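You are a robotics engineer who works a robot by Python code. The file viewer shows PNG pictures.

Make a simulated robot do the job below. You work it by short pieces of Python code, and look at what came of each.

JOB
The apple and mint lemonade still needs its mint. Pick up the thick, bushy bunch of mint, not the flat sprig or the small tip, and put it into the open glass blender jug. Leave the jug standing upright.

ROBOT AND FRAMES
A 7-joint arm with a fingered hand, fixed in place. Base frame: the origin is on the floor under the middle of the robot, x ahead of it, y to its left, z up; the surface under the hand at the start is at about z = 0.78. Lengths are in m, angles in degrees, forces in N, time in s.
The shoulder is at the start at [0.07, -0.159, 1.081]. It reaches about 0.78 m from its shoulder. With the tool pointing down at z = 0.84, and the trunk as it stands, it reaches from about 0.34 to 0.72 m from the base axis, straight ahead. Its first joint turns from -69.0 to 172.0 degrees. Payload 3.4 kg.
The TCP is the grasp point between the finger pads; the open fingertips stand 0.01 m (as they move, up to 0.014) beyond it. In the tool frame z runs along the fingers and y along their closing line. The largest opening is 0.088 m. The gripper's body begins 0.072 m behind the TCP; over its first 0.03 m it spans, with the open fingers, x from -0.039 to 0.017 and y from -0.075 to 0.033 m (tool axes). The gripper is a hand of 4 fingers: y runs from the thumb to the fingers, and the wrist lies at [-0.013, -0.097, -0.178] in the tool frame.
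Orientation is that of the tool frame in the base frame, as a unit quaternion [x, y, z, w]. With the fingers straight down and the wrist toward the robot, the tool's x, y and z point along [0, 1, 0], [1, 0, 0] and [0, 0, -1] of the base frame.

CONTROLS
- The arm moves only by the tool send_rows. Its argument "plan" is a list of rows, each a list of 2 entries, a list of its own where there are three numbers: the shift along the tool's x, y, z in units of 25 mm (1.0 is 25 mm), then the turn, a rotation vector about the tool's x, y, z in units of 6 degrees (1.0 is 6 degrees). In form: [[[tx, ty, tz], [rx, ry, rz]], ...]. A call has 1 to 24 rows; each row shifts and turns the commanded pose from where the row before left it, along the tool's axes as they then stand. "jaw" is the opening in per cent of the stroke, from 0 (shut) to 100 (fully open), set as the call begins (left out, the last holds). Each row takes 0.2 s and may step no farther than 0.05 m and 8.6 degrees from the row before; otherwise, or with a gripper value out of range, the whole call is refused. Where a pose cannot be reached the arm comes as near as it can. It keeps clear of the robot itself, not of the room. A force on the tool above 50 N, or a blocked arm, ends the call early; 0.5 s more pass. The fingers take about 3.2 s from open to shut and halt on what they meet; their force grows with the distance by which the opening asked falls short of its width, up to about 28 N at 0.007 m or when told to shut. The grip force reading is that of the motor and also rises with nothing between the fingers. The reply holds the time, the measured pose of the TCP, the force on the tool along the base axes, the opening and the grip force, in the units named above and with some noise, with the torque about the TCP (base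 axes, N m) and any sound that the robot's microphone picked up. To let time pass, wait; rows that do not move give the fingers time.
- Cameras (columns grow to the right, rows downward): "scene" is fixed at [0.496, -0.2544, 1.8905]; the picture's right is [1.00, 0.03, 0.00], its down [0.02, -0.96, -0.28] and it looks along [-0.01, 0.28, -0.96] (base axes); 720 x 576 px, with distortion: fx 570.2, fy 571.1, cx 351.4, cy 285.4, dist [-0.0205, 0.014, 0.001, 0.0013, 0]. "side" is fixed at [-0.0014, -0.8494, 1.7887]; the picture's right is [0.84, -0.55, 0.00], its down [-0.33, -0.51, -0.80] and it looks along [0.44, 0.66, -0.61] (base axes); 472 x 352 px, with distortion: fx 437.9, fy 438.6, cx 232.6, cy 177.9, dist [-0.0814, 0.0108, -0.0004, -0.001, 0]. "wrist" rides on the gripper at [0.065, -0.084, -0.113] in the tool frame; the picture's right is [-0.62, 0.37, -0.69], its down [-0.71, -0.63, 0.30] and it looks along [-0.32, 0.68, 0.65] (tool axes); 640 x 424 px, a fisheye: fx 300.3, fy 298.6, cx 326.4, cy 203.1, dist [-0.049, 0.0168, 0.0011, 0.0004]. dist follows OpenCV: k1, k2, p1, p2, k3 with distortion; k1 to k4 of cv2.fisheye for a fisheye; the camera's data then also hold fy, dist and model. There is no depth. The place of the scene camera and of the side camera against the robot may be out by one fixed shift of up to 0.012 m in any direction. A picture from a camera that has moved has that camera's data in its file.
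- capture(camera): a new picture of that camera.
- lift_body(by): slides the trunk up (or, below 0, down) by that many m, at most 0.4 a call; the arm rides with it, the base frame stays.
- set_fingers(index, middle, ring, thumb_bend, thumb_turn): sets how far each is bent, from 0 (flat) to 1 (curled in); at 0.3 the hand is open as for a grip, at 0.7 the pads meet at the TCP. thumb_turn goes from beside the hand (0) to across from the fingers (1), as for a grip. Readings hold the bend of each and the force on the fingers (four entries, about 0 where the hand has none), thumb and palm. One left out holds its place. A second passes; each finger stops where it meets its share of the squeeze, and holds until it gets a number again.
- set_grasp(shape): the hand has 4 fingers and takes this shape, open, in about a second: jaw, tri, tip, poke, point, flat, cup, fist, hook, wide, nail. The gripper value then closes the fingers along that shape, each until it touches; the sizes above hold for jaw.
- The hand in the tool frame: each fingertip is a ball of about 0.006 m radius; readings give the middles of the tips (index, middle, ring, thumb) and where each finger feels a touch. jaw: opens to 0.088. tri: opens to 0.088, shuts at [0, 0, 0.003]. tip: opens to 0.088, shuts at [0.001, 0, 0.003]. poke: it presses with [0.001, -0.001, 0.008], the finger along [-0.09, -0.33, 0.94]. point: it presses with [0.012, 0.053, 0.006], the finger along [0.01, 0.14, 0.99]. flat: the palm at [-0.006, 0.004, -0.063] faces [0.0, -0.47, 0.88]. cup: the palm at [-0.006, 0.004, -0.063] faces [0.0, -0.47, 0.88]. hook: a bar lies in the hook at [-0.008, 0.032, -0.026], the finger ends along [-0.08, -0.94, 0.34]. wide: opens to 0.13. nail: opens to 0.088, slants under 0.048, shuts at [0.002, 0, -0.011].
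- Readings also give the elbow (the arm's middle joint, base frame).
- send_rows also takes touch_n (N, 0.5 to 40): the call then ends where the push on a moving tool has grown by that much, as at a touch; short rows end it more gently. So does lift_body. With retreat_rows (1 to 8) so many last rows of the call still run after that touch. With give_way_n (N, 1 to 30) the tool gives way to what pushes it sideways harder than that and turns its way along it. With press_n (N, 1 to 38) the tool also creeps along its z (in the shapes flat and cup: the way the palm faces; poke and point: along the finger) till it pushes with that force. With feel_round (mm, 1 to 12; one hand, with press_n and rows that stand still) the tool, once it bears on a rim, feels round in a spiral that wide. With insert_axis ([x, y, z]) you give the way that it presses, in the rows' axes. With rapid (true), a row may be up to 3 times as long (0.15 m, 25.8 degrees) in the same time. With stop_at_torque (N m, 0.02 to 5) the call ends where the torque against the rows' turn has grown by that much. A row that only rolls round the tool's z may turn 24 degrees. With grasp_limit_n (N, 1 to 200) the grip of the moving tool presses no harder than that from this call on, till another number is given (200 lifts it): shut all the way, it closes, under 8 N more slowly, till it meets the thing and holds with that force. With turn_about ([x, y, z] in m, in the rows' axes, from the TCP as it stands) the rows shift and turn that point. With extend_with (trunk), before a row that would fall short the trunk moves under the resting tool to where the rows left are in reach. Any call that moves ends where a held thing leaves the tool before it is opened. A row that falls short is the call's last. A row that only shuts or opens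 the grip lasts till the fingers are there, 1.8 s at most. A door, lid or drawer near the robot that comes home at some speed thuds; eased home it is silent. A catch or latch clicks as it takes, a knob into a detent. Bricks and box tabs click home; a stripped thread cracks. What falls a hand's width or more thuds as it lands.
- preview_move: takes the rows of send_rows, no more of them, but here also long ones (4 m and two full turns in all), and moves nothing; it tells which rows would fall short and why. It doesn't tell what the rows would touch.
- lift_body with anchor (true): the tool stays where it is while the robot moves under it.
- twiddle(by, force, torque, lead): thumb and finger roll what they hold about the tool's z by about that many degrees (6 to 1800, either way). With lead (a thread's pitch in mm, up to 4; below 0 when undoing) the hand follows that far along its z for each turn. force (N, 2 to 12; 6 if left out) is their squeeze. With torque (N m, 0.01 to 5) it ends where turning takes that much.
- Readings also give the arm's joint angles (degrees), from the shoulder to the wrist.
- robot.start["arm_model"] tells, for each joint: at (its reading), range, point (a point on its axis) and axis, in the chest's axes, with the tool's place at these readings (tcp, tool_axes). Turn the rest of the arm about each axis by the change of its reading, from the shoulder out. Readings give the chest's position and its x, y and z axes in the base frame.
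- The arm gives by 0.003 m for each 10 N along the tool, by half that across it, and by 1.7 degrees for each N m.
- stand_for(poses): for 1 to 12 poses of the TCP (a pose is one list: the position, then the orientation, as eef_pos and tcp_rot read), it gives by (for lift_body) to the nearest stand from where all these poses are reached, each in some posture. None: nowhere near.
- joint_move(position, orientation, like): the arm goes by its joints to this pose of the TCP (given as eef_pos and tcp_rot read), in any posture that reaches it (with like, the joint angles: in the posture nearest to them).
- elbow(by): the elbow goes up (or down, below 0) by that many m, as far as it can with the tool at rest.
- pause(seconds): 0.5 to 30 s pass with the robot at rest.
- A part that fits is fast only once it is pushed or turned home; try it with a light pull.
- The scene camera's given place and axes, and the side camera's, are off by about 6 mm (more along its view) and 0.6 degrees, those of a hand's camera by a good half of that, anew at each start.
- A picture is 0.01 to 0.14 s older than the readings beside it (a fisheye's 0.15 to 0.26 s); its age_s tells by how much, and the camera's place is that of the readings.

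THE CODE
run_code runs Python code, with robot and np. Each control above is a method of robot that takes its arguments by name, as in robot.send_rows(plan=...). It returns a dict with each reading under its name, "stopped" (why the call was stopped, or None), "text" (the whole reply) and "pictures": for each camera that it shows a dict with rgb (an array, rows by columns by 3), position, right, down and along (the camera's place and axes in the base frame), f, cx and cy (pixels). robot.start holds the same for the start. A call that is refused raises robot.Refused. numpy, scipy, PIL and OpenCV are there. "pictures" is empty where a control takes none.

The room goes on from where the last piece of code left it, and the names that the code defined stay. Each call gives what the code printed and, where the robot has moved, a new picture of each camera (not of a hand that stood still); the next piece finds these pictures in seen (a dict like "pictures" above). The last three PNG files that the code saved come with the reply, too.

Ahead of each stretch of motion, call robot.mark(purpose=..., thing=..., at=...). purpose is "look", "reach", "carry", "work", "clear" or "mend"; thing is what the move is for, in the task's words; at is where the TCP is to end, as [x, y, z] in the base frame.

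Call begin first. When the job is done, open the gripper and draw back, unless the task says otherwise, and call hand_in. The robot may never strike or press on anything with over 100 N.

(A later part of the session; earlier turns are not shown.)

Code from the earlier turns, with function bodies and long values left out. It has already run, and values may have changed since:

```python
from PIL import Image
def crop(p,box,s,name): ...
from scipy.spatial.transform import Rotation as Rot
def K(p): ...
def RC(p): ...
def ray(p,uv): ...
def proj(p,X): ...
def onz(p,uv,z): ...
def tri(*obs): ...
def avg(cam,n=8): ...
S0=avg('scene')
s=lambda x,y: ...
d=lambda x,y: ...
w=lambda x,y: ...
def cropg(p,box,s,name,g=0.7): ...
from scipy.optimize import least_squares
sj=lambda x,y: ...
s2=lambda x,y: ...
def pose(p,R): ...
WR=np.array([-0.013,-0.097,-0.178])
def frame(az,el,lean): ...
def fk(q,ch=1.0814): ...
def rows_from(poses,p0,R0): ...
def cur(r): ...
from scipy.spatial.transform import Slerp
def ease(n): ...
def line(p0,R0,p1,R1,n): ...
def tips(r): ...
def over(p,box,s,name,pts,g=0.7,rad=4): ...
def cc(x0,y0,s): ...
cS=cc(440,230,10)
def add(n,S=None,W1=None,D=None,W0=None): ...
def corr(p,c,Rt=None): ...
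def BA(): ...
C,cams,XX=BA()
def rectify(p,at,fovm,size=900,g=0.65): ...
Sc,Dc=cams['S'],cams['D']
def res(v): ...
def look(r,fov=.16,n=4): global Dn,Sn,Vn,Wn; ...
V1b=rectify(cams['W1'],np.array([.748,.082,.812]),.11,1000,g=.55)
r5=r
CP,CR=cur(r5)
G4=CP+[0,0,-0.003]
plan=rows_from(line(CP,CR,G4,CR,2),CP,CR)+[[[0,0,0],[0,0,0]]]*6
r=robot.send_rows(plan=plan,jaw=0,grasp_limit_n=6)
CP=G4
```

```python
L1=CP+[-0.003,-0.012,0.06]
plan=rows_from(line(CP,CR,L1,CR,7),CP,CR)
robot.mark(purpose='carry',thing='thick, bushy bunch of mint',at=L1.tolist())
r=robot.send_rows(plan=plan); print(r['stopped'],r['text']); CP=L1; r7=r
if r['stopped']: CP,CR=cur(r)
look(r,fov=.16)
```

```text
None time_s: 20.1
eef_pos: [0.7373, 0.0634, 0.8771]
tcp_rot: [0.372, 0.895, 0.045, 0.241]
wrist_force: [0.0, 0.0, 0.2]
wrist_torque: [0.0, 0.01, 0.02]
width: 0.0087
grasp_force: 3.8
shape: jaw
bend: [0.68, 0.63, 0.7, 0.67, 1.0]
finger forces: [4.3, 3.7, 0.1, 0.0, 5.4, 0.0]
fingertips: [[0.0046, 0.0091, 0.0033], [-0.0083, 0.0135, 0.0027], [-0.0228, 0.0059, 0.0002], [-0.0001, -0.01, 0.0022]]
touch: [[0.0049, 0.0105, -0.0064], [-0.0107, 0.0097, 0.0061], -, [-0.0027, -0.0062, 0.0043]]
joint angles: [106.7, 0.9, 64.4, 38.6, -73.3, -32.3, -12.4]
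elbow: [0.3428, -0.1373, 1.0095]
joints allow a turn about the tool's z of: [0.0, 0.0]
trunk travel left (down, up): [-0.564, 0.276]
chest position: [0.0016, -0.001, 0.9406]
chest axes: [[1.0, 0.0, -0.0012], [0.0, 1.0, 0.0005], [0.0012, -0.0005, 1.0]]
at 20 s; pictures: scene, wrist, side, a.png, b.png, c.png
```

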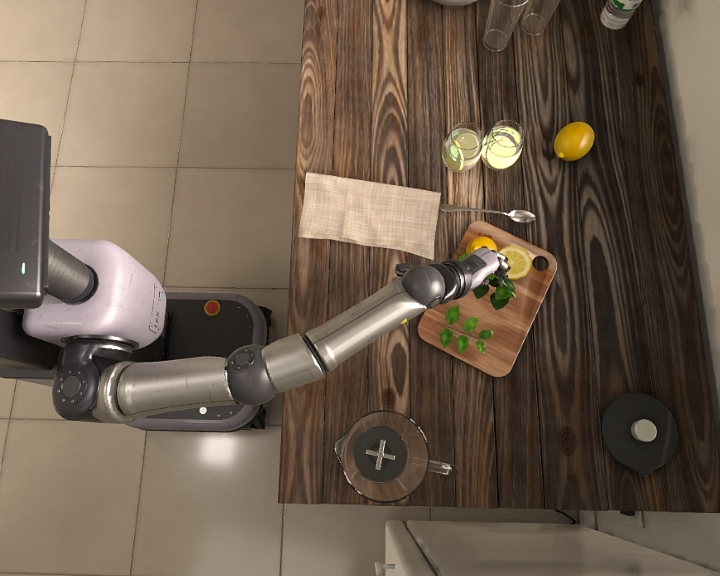

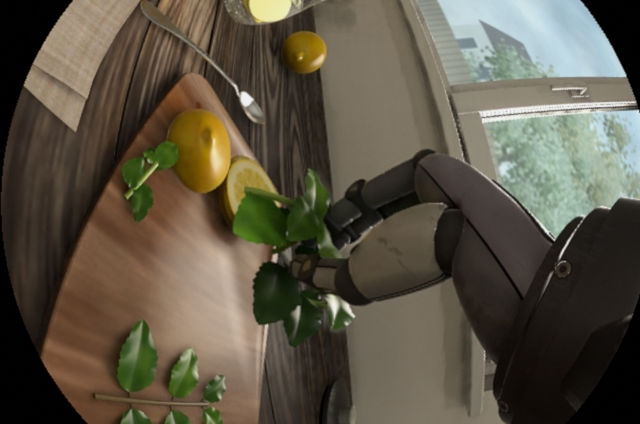

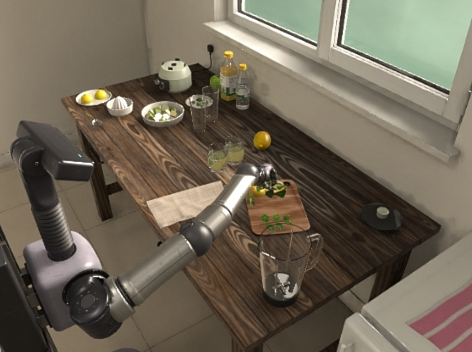

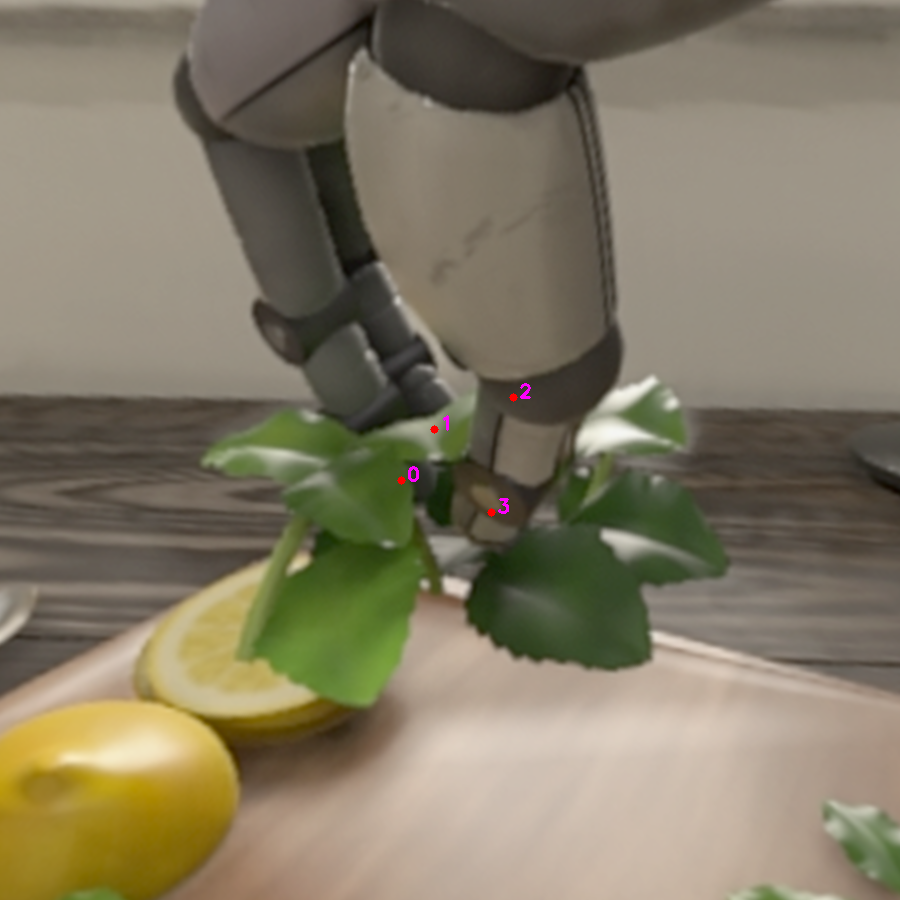

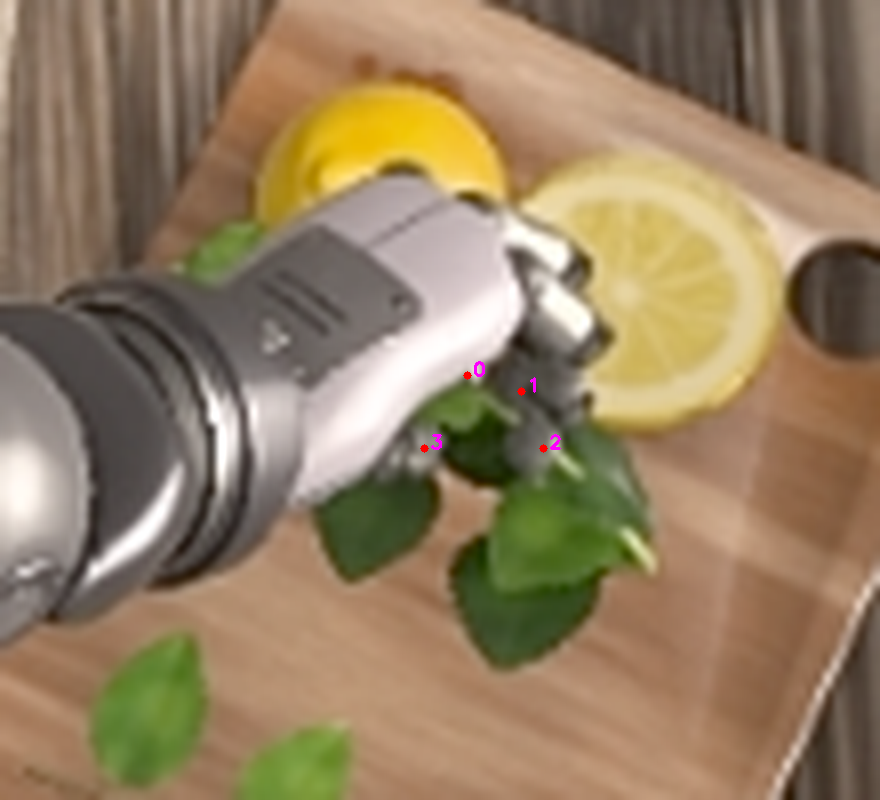

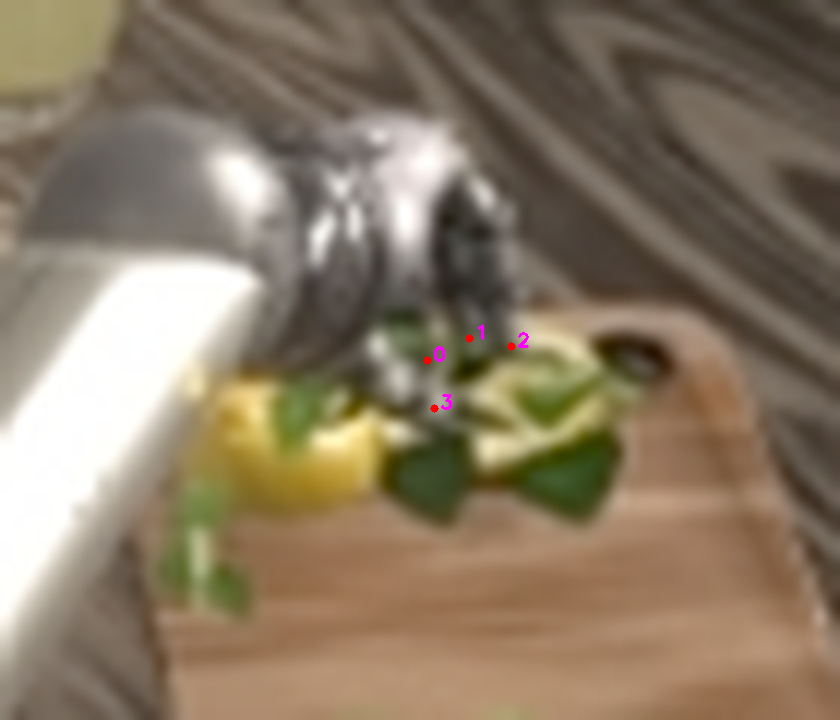

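```python
p7,R7=cur(r7)
u=proj(Sn,p7)[0].astype(int);cb=cc(u[0]-55,u[1]-50,8)
u=proj(Dn,p7)[0].astype(int);cd=cc(u[0]-35,u[1]-30,12)
M={k:XX[k] for k in('dark1tip','dark2tip','toptip','stemend','midtip','leftcorner','leaf2corner')}
M['leftleaf']=tri((Sc,cS(232,462)),(V1b,(380,868)))[0]
M['fardark']=onz(Sc,cS(700,510),.815);M['farleaf']=onz(Sc,cS(570,385),.822);M['dark2b']=onz(Sc,cS(655,665),.80)
obs=[('dark1tip',Vn,(648,662)),('dark2tip',Vn,(728,572)),('toptip',Vn,(203,463)),('leftcorner',Vn,(243,657)),('leaf2corner',Vn,(395,545)),('midtip',Vn,(688,448)),('leftleaf',Vn,(368,705)),('dark1tip',Sn,cb(350,582)),('dark2tip',Sn,cb(503,668)),('stemend',Sn,cb(652,570)),('midtip',Sn,cb(497,590)),('dark1tip',Dn,cd(450,522)),('dark2tip',Dn,cd(585,520))]
cen=np.mean(list(M.values()),0)
def tf(v,X): return Rot.from_rotvec(v[3:]).apply(X-cen)+cen+v[:3]
def res(v):
    o=[]
    for k,p,uv in obs:
        a,dd=ray(p,uv);X=tf(v,M[k]);o+=list(np.cross(X-a,dd))
    return o
o=least_squares(res,[0,-.02,.06,0,0,0]);print(o.x.round(3),np.abs(o.fun).max())
BT=(tf(o.x,np.array(list(M.values())))-p7)@R7
for k,b in zip(M,BT):print(k,b.round(3))
# hull of the hand, fingers about 60 % open
H=[[x,y,z] for x in(-.030,.012) for y,z in((.04,.005),(.053,-.02),(.055,-.04))]+[[x,y,z] for x in(-.01,.012) for y,z in((-.04,.005),(-.048,-.02),(-.055,-.05))]
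H+=[[x,y,z] for x in(-.039,.017) for y,z in((.04,-.072),(-.06,-.072),(.025,-.102),(-.075,-.102))]
H=np.array(H)
from scipy.optimize import minimize
def rin(z): return 0.0635-(0.985-z)*(0.0635-0.049)/0.18
def clear(R,z,xy,PT):
    X=PT@R.T+[xy[0],xy[1],z]
    rr=np.hypot(X[:,0],X[:,1]);c=rin(np.minimum(X[:,2],.985))-rr
    up=X[:,2]>0.99
    c[up]=np.hypot(np.maximum(c[up],0),X[up,2]-.99)
    return c.min()
for z in(.95,.93,.91):
  for el in(0,-10,-20):
    for lean in(10,0,-10,-20):
        R=frame(20,el,lean)
        o=minimize(lambda xy:-clear(R,z,xy,np.vstack([H,BT])),[0.001,0.001],method='Nelder-Mead',options=dict(initial_simplex=[[0,0],[.01,0],[0,.01]]))
        print(z,el,lean,o.x.round(3),round(clear(R,z,o.x,H),3),round(clear(R,z,o.x,BT),3),round((BT@R.T)[:,2].min()+z,3))
```

```text
[-0.007 -0.022  0.058 -0.067  0.047 -0.116] 0.003583488762447018
dark1tip [-0.001 -0.043  0.015]
dark2tip [-0.037 -0.036  0.033]
toptip [ 0.029  0.033 -0.007]
stemend [-0.053  0.002  0.021]
midtip [-0.036 -0.024  0.003]
leftcorner [ 0.049 -0.006 -0.007]
leaf2corner [ 0.021 -0.013 -0.005]
leftleaf [ 0.039 -0.024 -0.001]
fardark [-0.035  0.018  0.028]
farleaf [-0.006  0.023  0.009]
dark2b [-0.042 -0.012  0.037]
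0.95 0 10 [-0.004  0.004] 0.005 0.005 0.921
0.95 0 0 [-0.005  0.003] 0.007 0.007 0.913
0.95 0 -10 [-0.008  0.005] 0.006 0.006 0.906
0.95 0 -20 [-0.009  0.011] 0.005 0.005 0.901
0.95 -10 10 [-0.009  0.006] 0.002 0.002 0.923
0.95 -10 0 [-0.008  0.006] 0.004 0.003 0.916
0.95 -10 -10 [-0.011  0.007] 0.004 0.004 0.909
0.95 -10 -20 [-0.013  0.01 ] 0.004 0.004 0.904
0.95 -20 10 [-0.012  0.007] -0.001 -0.001 0.924
0.95 -20 0 [-0.011  0.008] 0.0 0.0 0.918
0.95 -20 -10 [-0.012  0.01 ] 0.001 0.001 0.913
0.95 -20 -20 [-0.015  0.015] 0.0 -0.0 0.908
0.93 0 10 [-0.001  0.002] 0.003 0.003 0.901
0.93 0 0 [-0.004  0.006] 0.004 0.004 0.893
0.93 0 -10 [-0.006  0.008] 0.003 0.004 0.886
0.93 0 -20 [-0.001  0.022] -0.004 -0.004 0.881
0.93 -10 10 [-0.009  0.006] 0.0 0.0 0.903
0.93 -10 0 [-0.008  0.006] 0.002 0.002 0.896
0.93 -10 -10 [-0.011  0.007] 0.002 0.002 0.889
0.93 -10 -20 [-0.014  0.01 ] 0.002 0.002 0.884
0.93 -20 10 [-0.012  0.007] -0.003 -0.003 0.904
0.93 -20 0 [-0.011  0.008] -0.001 -0.001 0.898
0.93 -20 -10 [-0.012  0.01 ] -0.001 -0.001 0.893
0.93 -20 -20 [-0.015  0.014] -0.001 -0.002 0.888
0.91 0 10 [0.002 0.001] -0.002 0.001 0.881
0.91 0 0 [-0.001  0.01 ] -0.001 -0.001 0.873
0.91 0 -10 [-0.001  0.016] -0.003 -0.003 0.866
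0.91 0 -20 [-0.001  0.022] -0.005 -0.005 0.861
0.91 -10 10 [-0.008  0.006] -0.001 -0.001 0.883
0.91 -10 0 [-0.008  0.006] 0.0 0.0 0.876
0.91 -10 -10 [-0.008  0.011] -0.001 -0.001 0.869
0.91 -10 -20 [-0.008  0.018] -0.003 -0.003 0.864
0.91 -20 10 [-0.012  0.007] -0.004 -0.004 0.884
0.91 -20 0 [-0.011  0.008] -0.003 -0.003 0.878
0.91 -20 -10 [-0.012  0.01 ] -0.002 -0.002 0.873
0.91 -20 -20 [-0.016  0.015] -0.004 -0.004 0.868
at 20 s; pictures: none, as the robot has not moved
```

```python
RJ=frame(15,5,-3)
J=np.array([0.542,-0.250])
o=minimize(lambda xy:-clear(RJ,.95,xy,np.vstack([H,BT])),[0.001,0.001],method='Nelder-Mead',options=dict(initial_simplex=[[0,0],[.01,0],[0,.01]]));OFF=o.x;print(OFF,-o.fun)
E=np.r_[J+OFF,1.045]
def bez(P4,R0,R1,n):
    sl=Slerp([0,1],Rot.from_matrix([R0,R1]));P4=np.array(P4)
    return [((1-u)**3*P4[0]+3*u*(1-u)**2*P4[1]+3*u*u*(1-u)*P4[2]+u**3*P4[3],sl(min(u,1)).as_matrix()) for u in ease(n)]
path=bez([CP,[.67,.0,1.02],[.555,-.20,1.10],E],CR,RJ,20)
for p,R in path[::2]:
    X=BT@R.T+p;print(p.round(3),round(np.hypot(*(X[:,:2]-J).T).min(),3),round(X[:,2].min(),3),np.linalg.norm(p+R@WR-[.0713,-.1587,.941]).round(3))
plan=rows_from(path,CP,CR)
pv=robot.preview_move(plan=plan+rows_from([(E-[0,0,.1],RJ)],E,RJ));print(pv['text'])
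if 'every row is in reach' in pv['text']:
    robot.mark(purpose='carry',thing='thick, bushy bunch of mint',at=E.tolist())
    r=robot.send_rows(plan=plan); print(r['stopped'],r['text']); CP,CR=E,RJ; r8=r
    if r['stopped']: CP,CR=cur(r)
    look(r,fov=.24)
    th=np.linspace(0,2*np.pi,13)[:-1];rim=np.c_[J[0]+.0665*np.cos(th),J[1]+.0665*np.sin(th),np.full(12,.9835)]
    over(Sn,(320,395,470,515),7,'b.png',np.vstack([tips(r),rim]));over(Dn,(240,180,340,315),7,'c.png',np.vstack([tips(r),rim]))
    over(Wn,(100,100,420,424),3,'a.png',np.vstack([tips(r),rim]))
```

```text
[-0.00183496  0.00636617] 0.005938221623326655
[0.733 0.059 0.887] 0.325 0.862 0.555
[0.718 0.043 0.915] 0.302 0.889 0.544
[0.695 0.015 0.951] 0.265 0.923 0.528
[ 0.667 -0.025  0.988] 0.214 0.959 0.512
[ 0.635 -0.072  1.022] 0.155 0.99 0.498
[ 0.604 -0.122  1.046] 0.095 1.012 0.489
[ 0.578 -0.168  1.06 ] 0.041 1.024 0.484
[ 0.558 -0.204  1.062] 0.001 1.025 0.482
[ 0.547 -0.228  1.057] 0.02 1.018 0.479
[ 0.541 -0.24   1.048] 0.026 1.009 0.477
every row is in reach
fingertips at the last pose, as now bent (base frame): [[0.548, -0.237, 0.942], [0.556, -0.249, 0.942], [0.552, -0.265, 0.944], [0.531, -0.246, 0.941]]
None time_s: 24.7
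eef_pos: [0.5399, -0.2443, 1.0448]
tcp_rot: [0.608, 0.792, 0.053, 0.005]
wrist_force: [-0.2, -0.1, -1.1]
wrist_torque: [-0.01, 0.0, -0.02]
width: 0.0076
grasp_force: 3.9
shape: jaw
bend: [0.67, 0.63, 0.7, 0.68, 1.0]
finger forces: [4.1, 3.3, 0.0, 0.1, 5.8, 0.0]
fingertips: [[0.0046, 0.0091, 0.0033], [-0.0108, 0.0137, 0.0031], [-0.0228, 0.0059, 0.0002], [0.0003, -0.0104, 0.0039]]
touch: [[0.0051, 0.0108, -0.0058], [-0.0102, 0.011, 0.0038], -, [-0.0028, -0.0051, 0.0039]]
joint angles: [146.6, 54.2, 59.7, 79.8, -65.2, -70.7, 8.4]
elbow: [0.1819, -0.371, 1.0875]
joints allow a turn about the tool's z of: [120.0, -70.0]
trunk travel left (down, up): [-0.564, 0.276]
chest position: [-0.0002, -0.0015, 0.9413]
chest axes: [[1.0, 0.0, -0.0005], [0.0, 1.0, 0.0015], [0.0005, -0.0015, 1.0]]
at 25 s; pictures: scene, wrist, side, b.png, c.png, a.png
```

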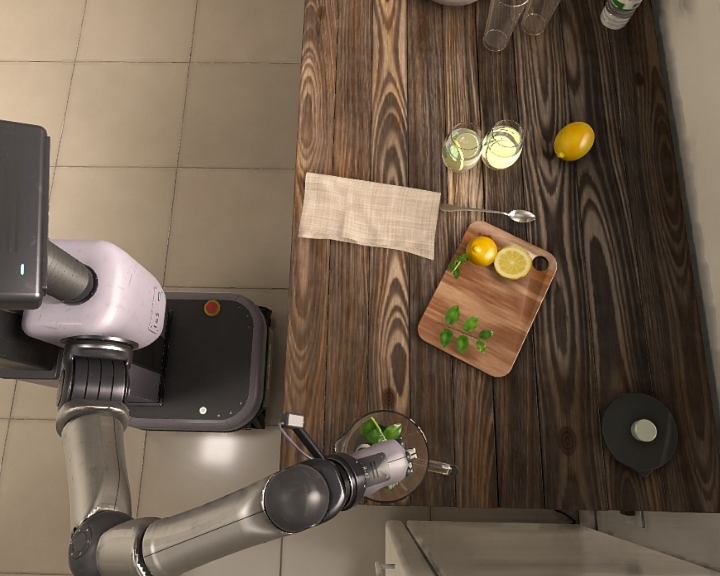

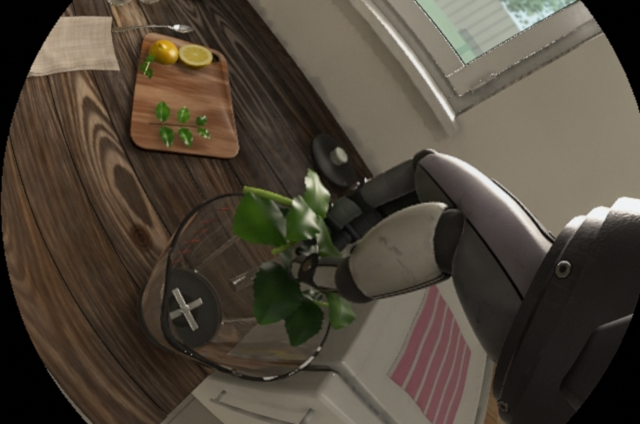

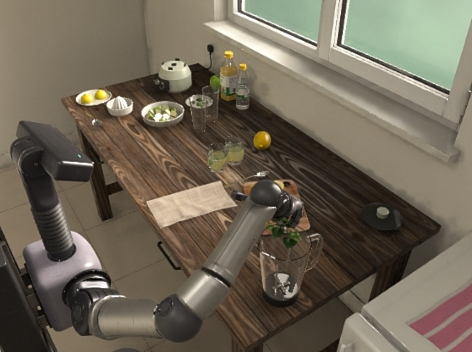

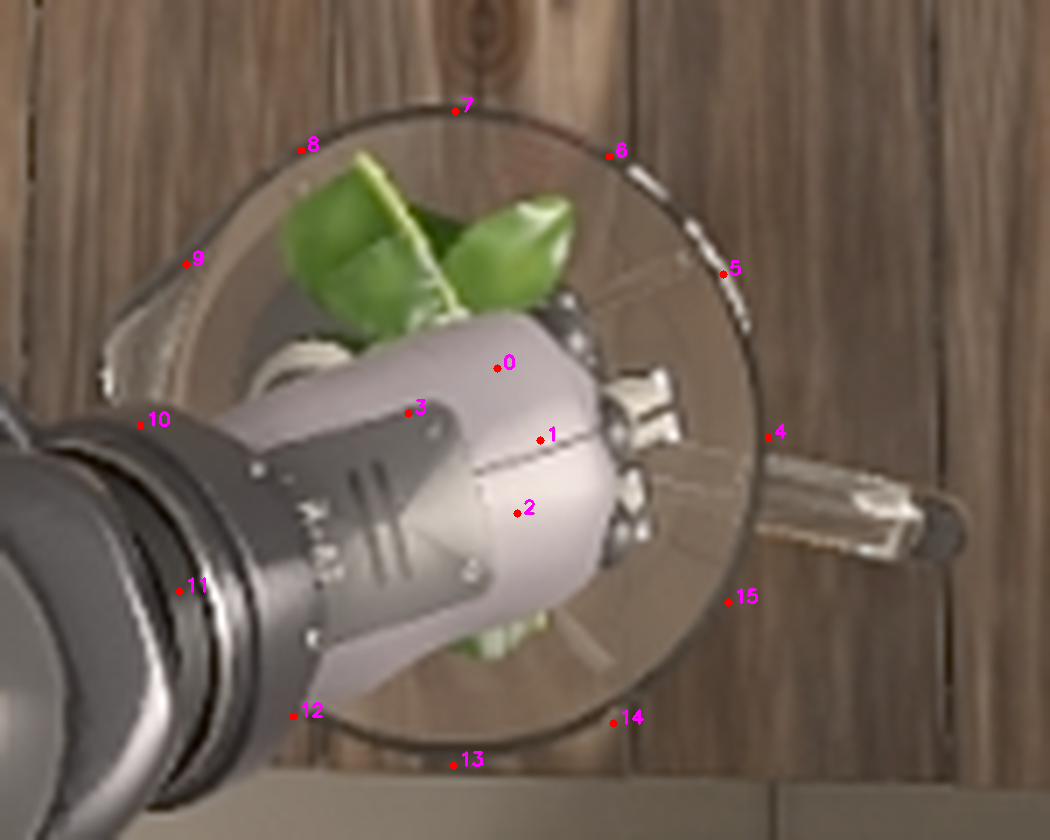

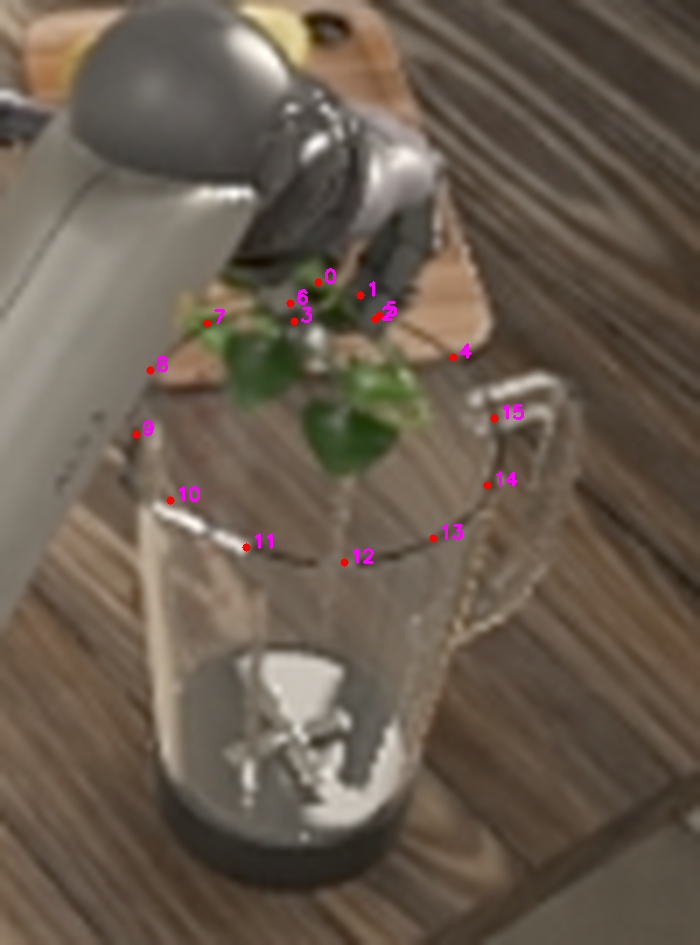

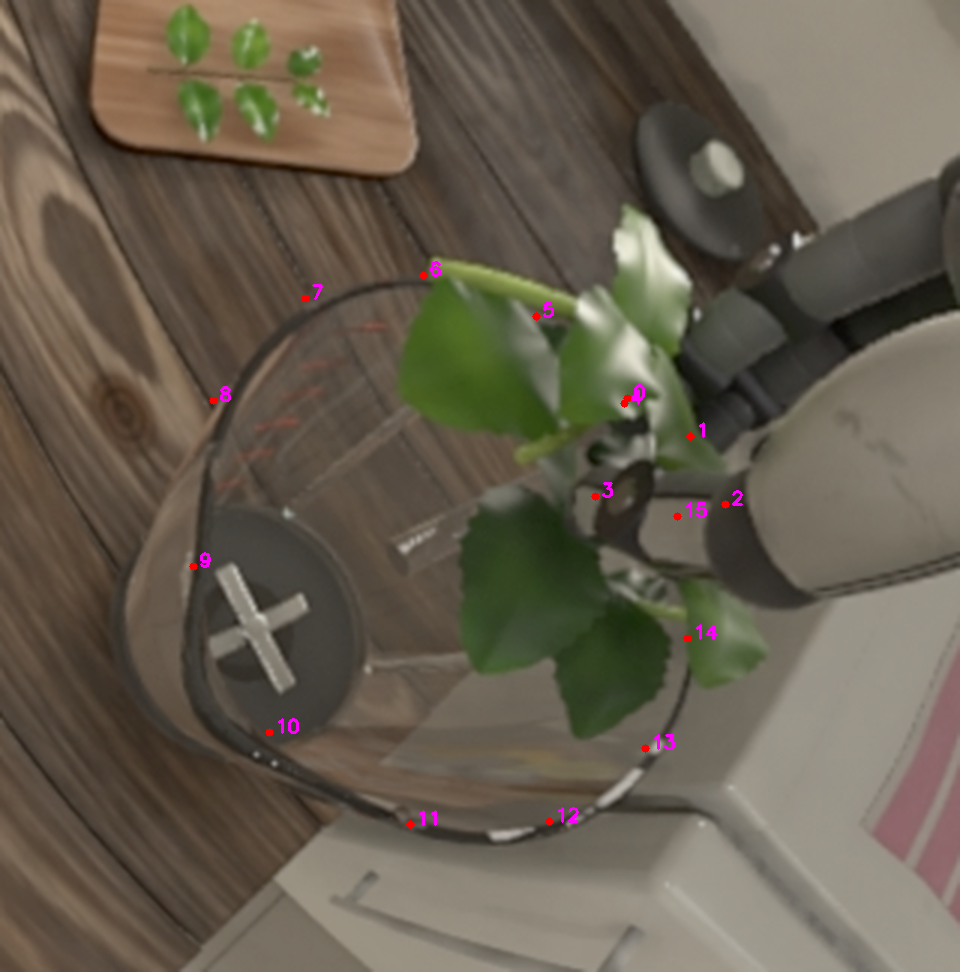

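```python
E2=np.array([0.540,-0.2475,0.94])
path=bez([CP,[.540,-.2475,1.02],[.540,-.2475,.98],E2],CR,CR,10)
robot.mark(purpose='carry',thing='thick, bushy bunch of mint',at=E2.tolist())
r=robot.send_rows(plan=rows_from(path,CP,CR),touch_n=2.0); print(r['stopped'],r['text']); CP=E2; r9=r
if r['stopped']: CP,CR=cur(r)
def lookjug(r):
    look(r)
    cropg(Sn,(320,395,470,515),6,'b.png');cropg(Dn,(240,180,340,315),7,'c.png');cropg(Wn,(120,90,470,424),3,'a.png')
lookjug(r)
```

```text
None time_s: 29.6
eef_pos: [0.5382, -0.2487, 0.9405]
tcp_rot: [0.608, 0.792, 0.053, 0.005]
wrist_force: [0.4, 0.2, 0.4]
wrist_torque: [-0.02, 0.02, -0.01]
width: 0.0065
grasp_force: 4.5
shape: jaw
bend: [0.65, 0.63, 0.7, 0.68, 1.0]
finger forces: [4.1, 2.2, 0.7, 0.0, 5.9, 0.0]
fingertips: [[0.0047, 0.0097, 0.0042], [-0.0087, 0.0137, 0.0027], [-0.0228, 0.0044, -0.0005], [0.0009, -0.0095, 0.003]]
touch: [[0.0067, 0.0113, -0.0058], [-0.0093, 0.0098, 0.0032], [-0.0258, 0.0041, 0.007], [-0.0014, -0.0062, 0.0039]]
joint angles: [142.5, 64.5, 54.1, 95.9, -74.5, -58.9, 13.7]
elbow: [0.1672, -0.4025, 1.0471]
joints allow a turn about the tool's z of: [150.0, -100.0]
trunk travel left (down, up): [-0.564, 0.276]
chest position: [-0.0003, -0.0016, 0.9418]
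chest axes: [[1.0, 0.0, -0.0004], [0.0, 1.0, 0.0016], [0.0004, -0.0016, 1.0]]
at 30 s; pictures: scene, wrist, side, b.png, c.png, a.png
```

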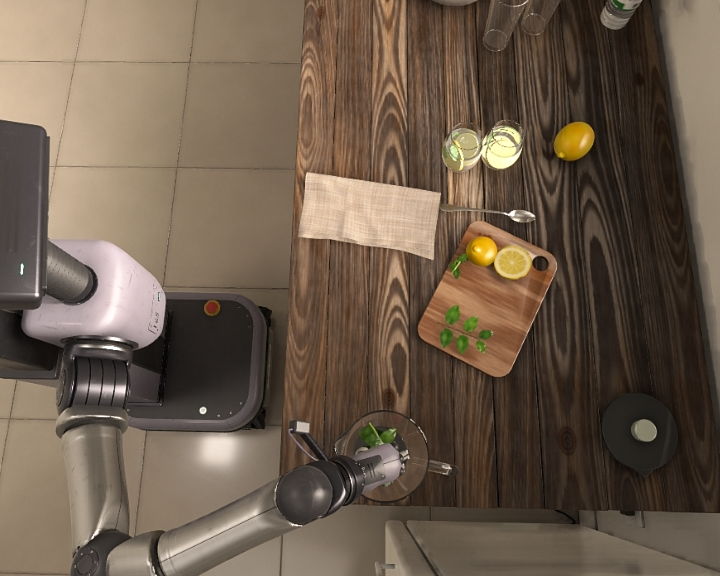

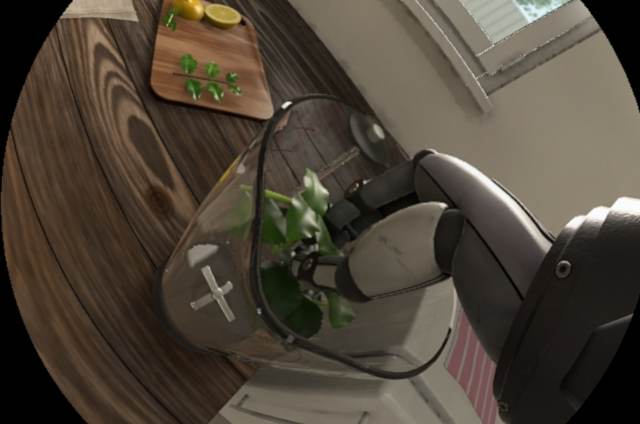

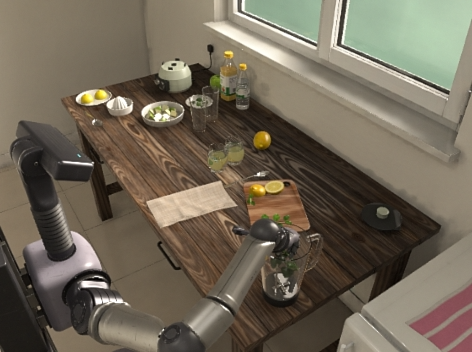

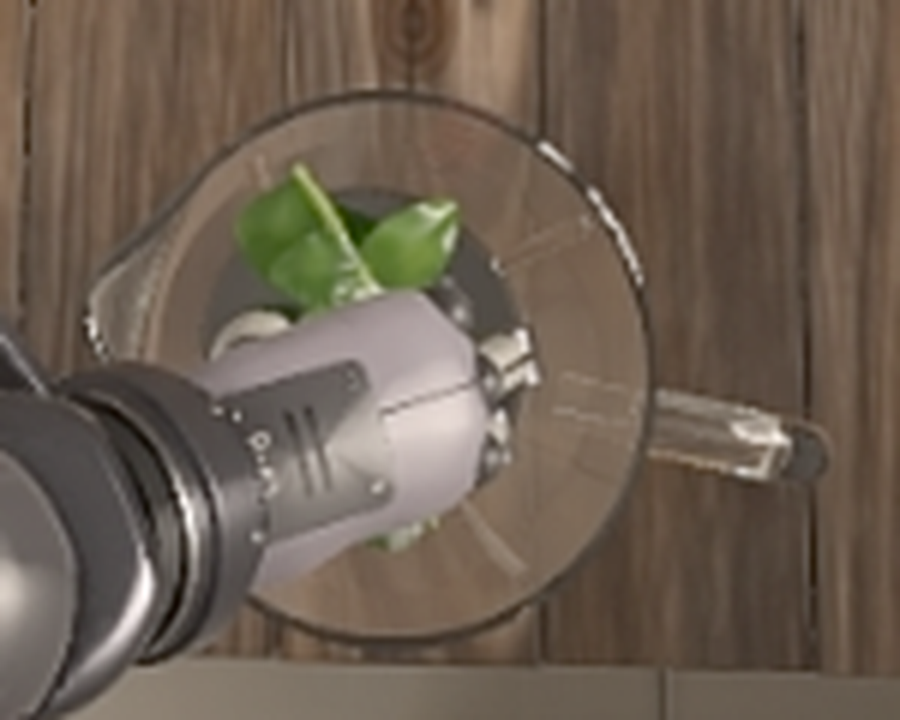

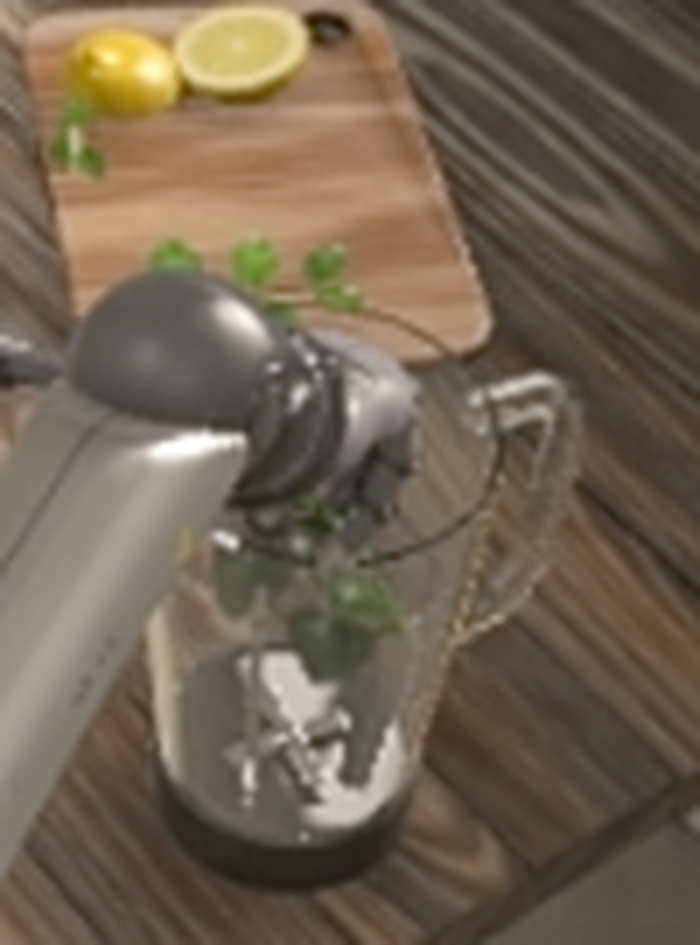

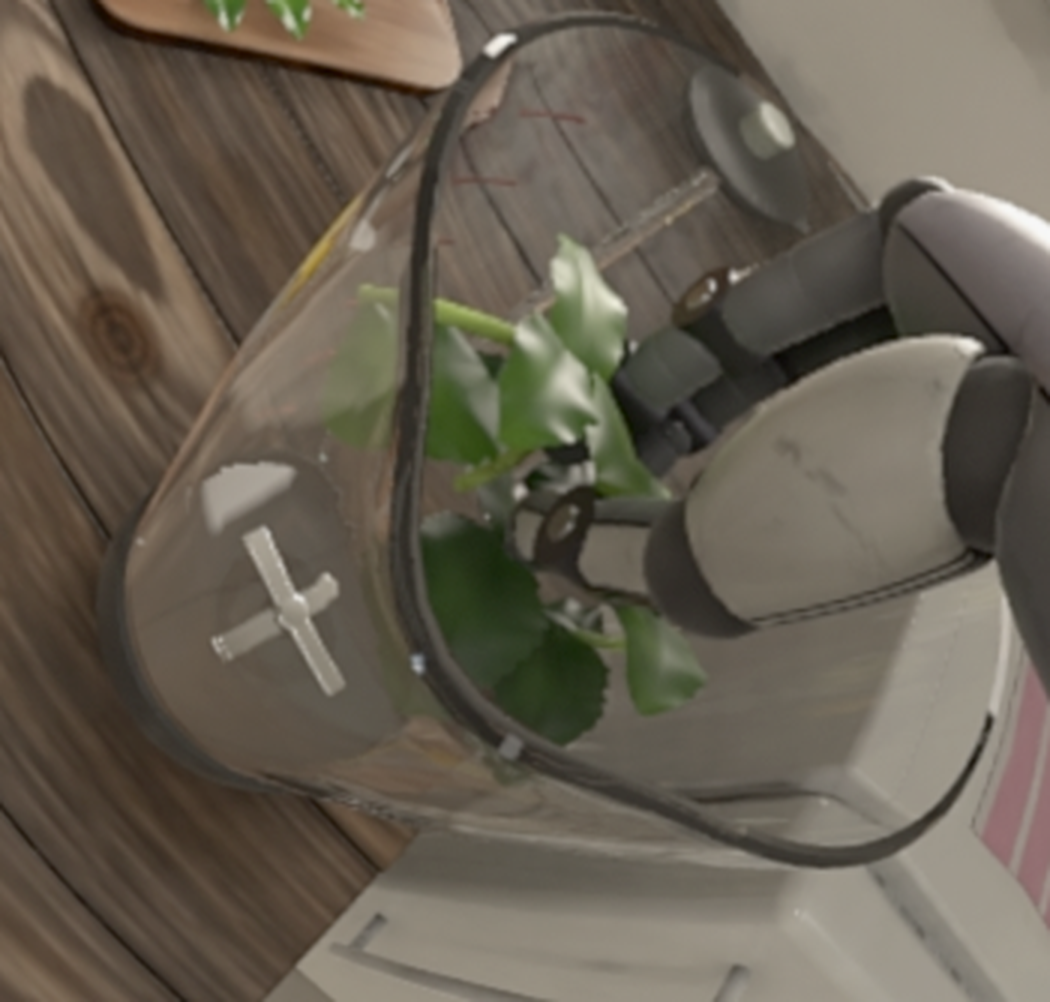

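```python
E3=CP+[0.005,0,0]
robot.mark(purpose='clear',thing='thick, bushy bunch of mint',at=E3.tolist())
r=robot.send_rows(plan=rows_from(line(CP,CR,E3,CR,3),CP,CR)+[[[0,0,0],[0,0,0]]]*6,jaw=58); print(r['stopped'],r['text']); CP=E3; r10=r
if r['stopped']: CP,CR=cur(r)
lookjug(r)
```

```text
None time_s: 31.5
eef_pos: [0.5441, -0.2476, 0.9411]
tcp_rot: [0.608, 0.792, 0.053, 0.005]
wrist_force: [0.4, -0.4, 0.2]
mean force: [-0.19, -0.03, -0.15]
wrist_torque: [-0.01, 0.01, 0.02]
width: 0.0526
grasp_force: 0.1
shape: jaw
bend: [0.46, 0.46, 0.47, 0.46, 1.0]
finger forces: [0.0, 0.0, 0.0, 0.1, 0.1, 0.0]
fingertips: [[0.0048, 0.0318, 0.0041], [-0.009, 0.0322, 0.0026], [-0.0233, 0.0306, 0.0007], [-0.0004, -0.0323, 0.003]]
joint angles: [141.8, 63.6, 54.1, 94.7, -74.0, -58.4, 13.2]
elbow: [0.1734, -0.3987, 1.0447]
joints allow a turn about the tool's z of: [150.0, -90.0]
trunk travel left (down, up): [-0.564, 0.276]
chest position: [-0.0003, -0.0016, 0.9418]
chest axes: [[1.0, 0.0, -0.0005], [0.0, 1.0, 0.0016], [0.0005, -0.0016, 1.0]]
at 32 s; pictures: scene, wrist, side, b.png, c.png, a.png
```

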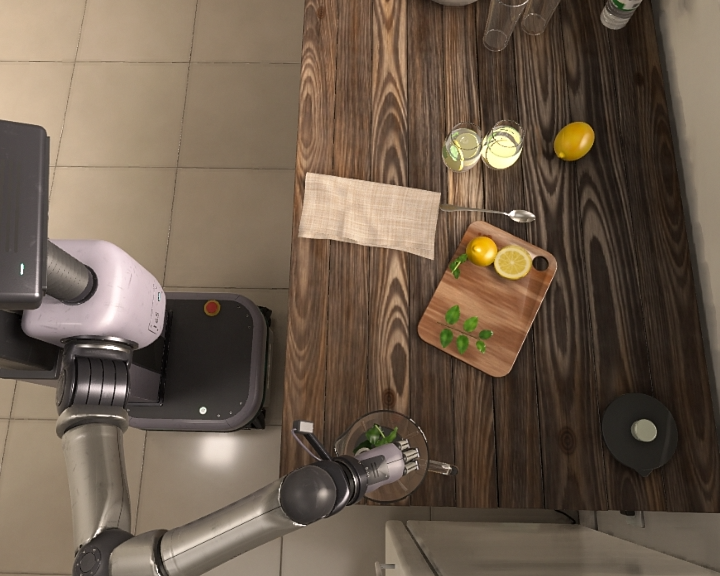

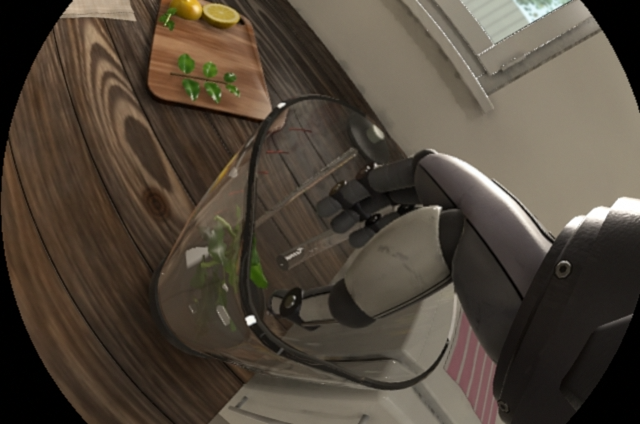

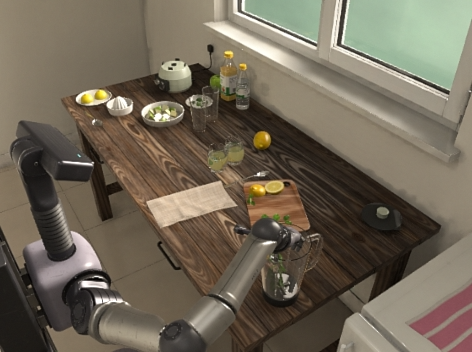

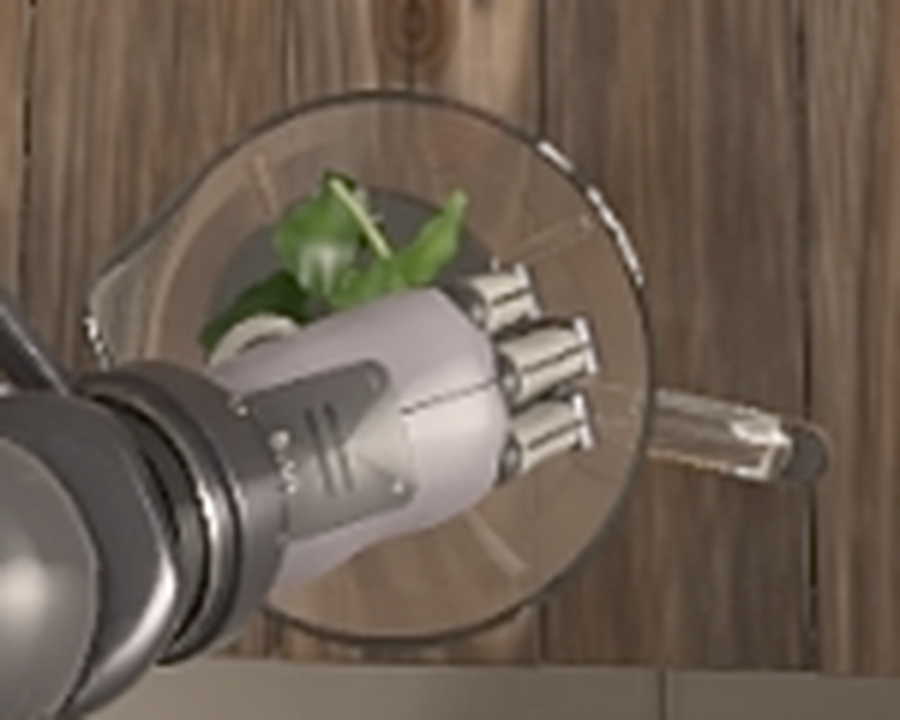

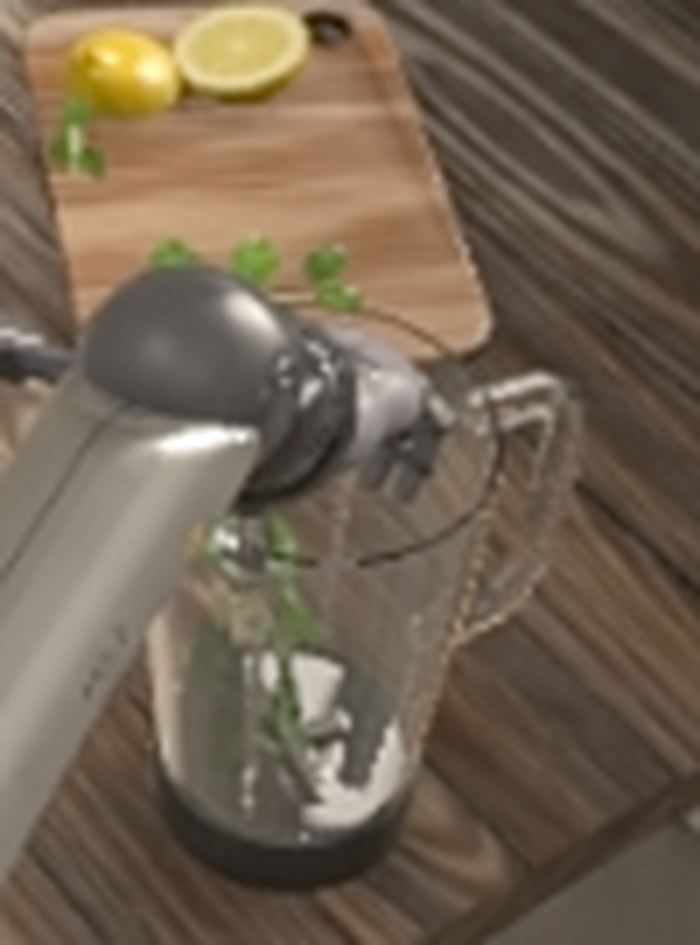

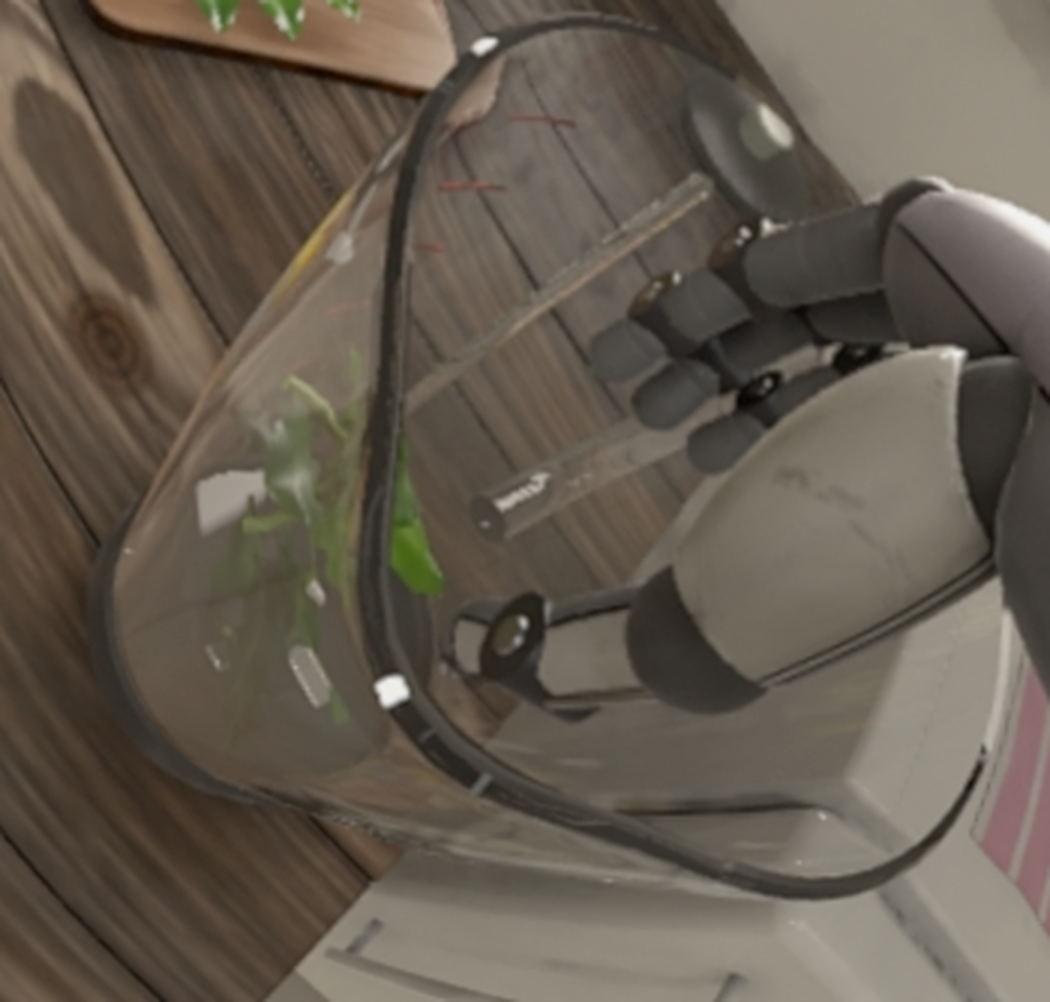

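```python
U=CP+[0,0,0.10];Z=np.array([0.47,-0.12,1.15])
pl1=rows_from(line(CP,CR,U,CR,6),CP,CR)
RZ=frame(25,5,0)
pl2=rows_from(bez([U,U+[0,0.01,.05],Z+[.02,-.05,-.01],Z],CR,RZ,9),U,CR)
pv=robot.preview_move(plan=pl1+pl2);print(pv['text'])
if 'every row is in reach' in pv['text']:
    robot.mark(purpose='clear',thing='glass blender jug',at=Z.tolist())
    r=robot.send_rows(plan=pl1);print(r['stopped'],r['wrist_force'])
    if not r['stopped']:
        r=robot.send_rows(plan=pl2,jaw=100);print(r['stopped'],r['text']);CP,CR=Z,RZ
    lookjug(r)
    df=np.abs(Sn['rgb'].astype(int)-S0['rgb'].astype(int)).clip(0,85).astype(np.uint8)*3
    Image.fromarray(df).save('a.png')
```

```text
every row is in reach
fingertips at the last pose, as now bent (base frame): [[0.497, -0.103, 1.149], [0.503, -0.115, 1.15], [0.508, -0.129, 1.151], [0.441, -0.134, 1.144]]
None [-0.7, 0.4, 0.2]
None time_s: 36.1
eef_pos: [0.4689, -0.1203, 1.1491]
tcp_rot: [0.538, 0.842, 0.037, 0.022]
wrist_force: [-0.3, 0.1, -0.1]
wrist_torque: [0.03, 0.01, -0.02]
width: 0.082
grasp_force: 0.1
shape: jaw
bend: [0.32, 0.3, 0.3, 0.34, 0.98]
finger forces: [0.0, 0.0, 0.0, 0.1, 0.1, 0.0]
fingertips: [[0.0047, 0.0472, 0.0039], [-0.0089, 0.0491, 0.0041], [-0.0227, 0.0499, -0.0003], [0.0006, -0.0499, 0.0008]]
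joint angles: [154.9, 39.3, 68.0, 76.3, -56.0, -81.1, 13.0]
elbow: [0.1779, -0.3161, 1.1477]
joints allow a turn about the tool's z of: [110.0, -70.0]
trunk travel left (down, up): [-0.564, 0.276]
chest position: [0.0, -0.0004, 0.9404]
chest axes: [[1.0, 0.0, -0.0003], [0.0, 1.0, 0.0012], [0.0003, -0.0012, 1.0]]
at 36 s; pictures: scene, wrist, side, b.png, c.png, a.png
```

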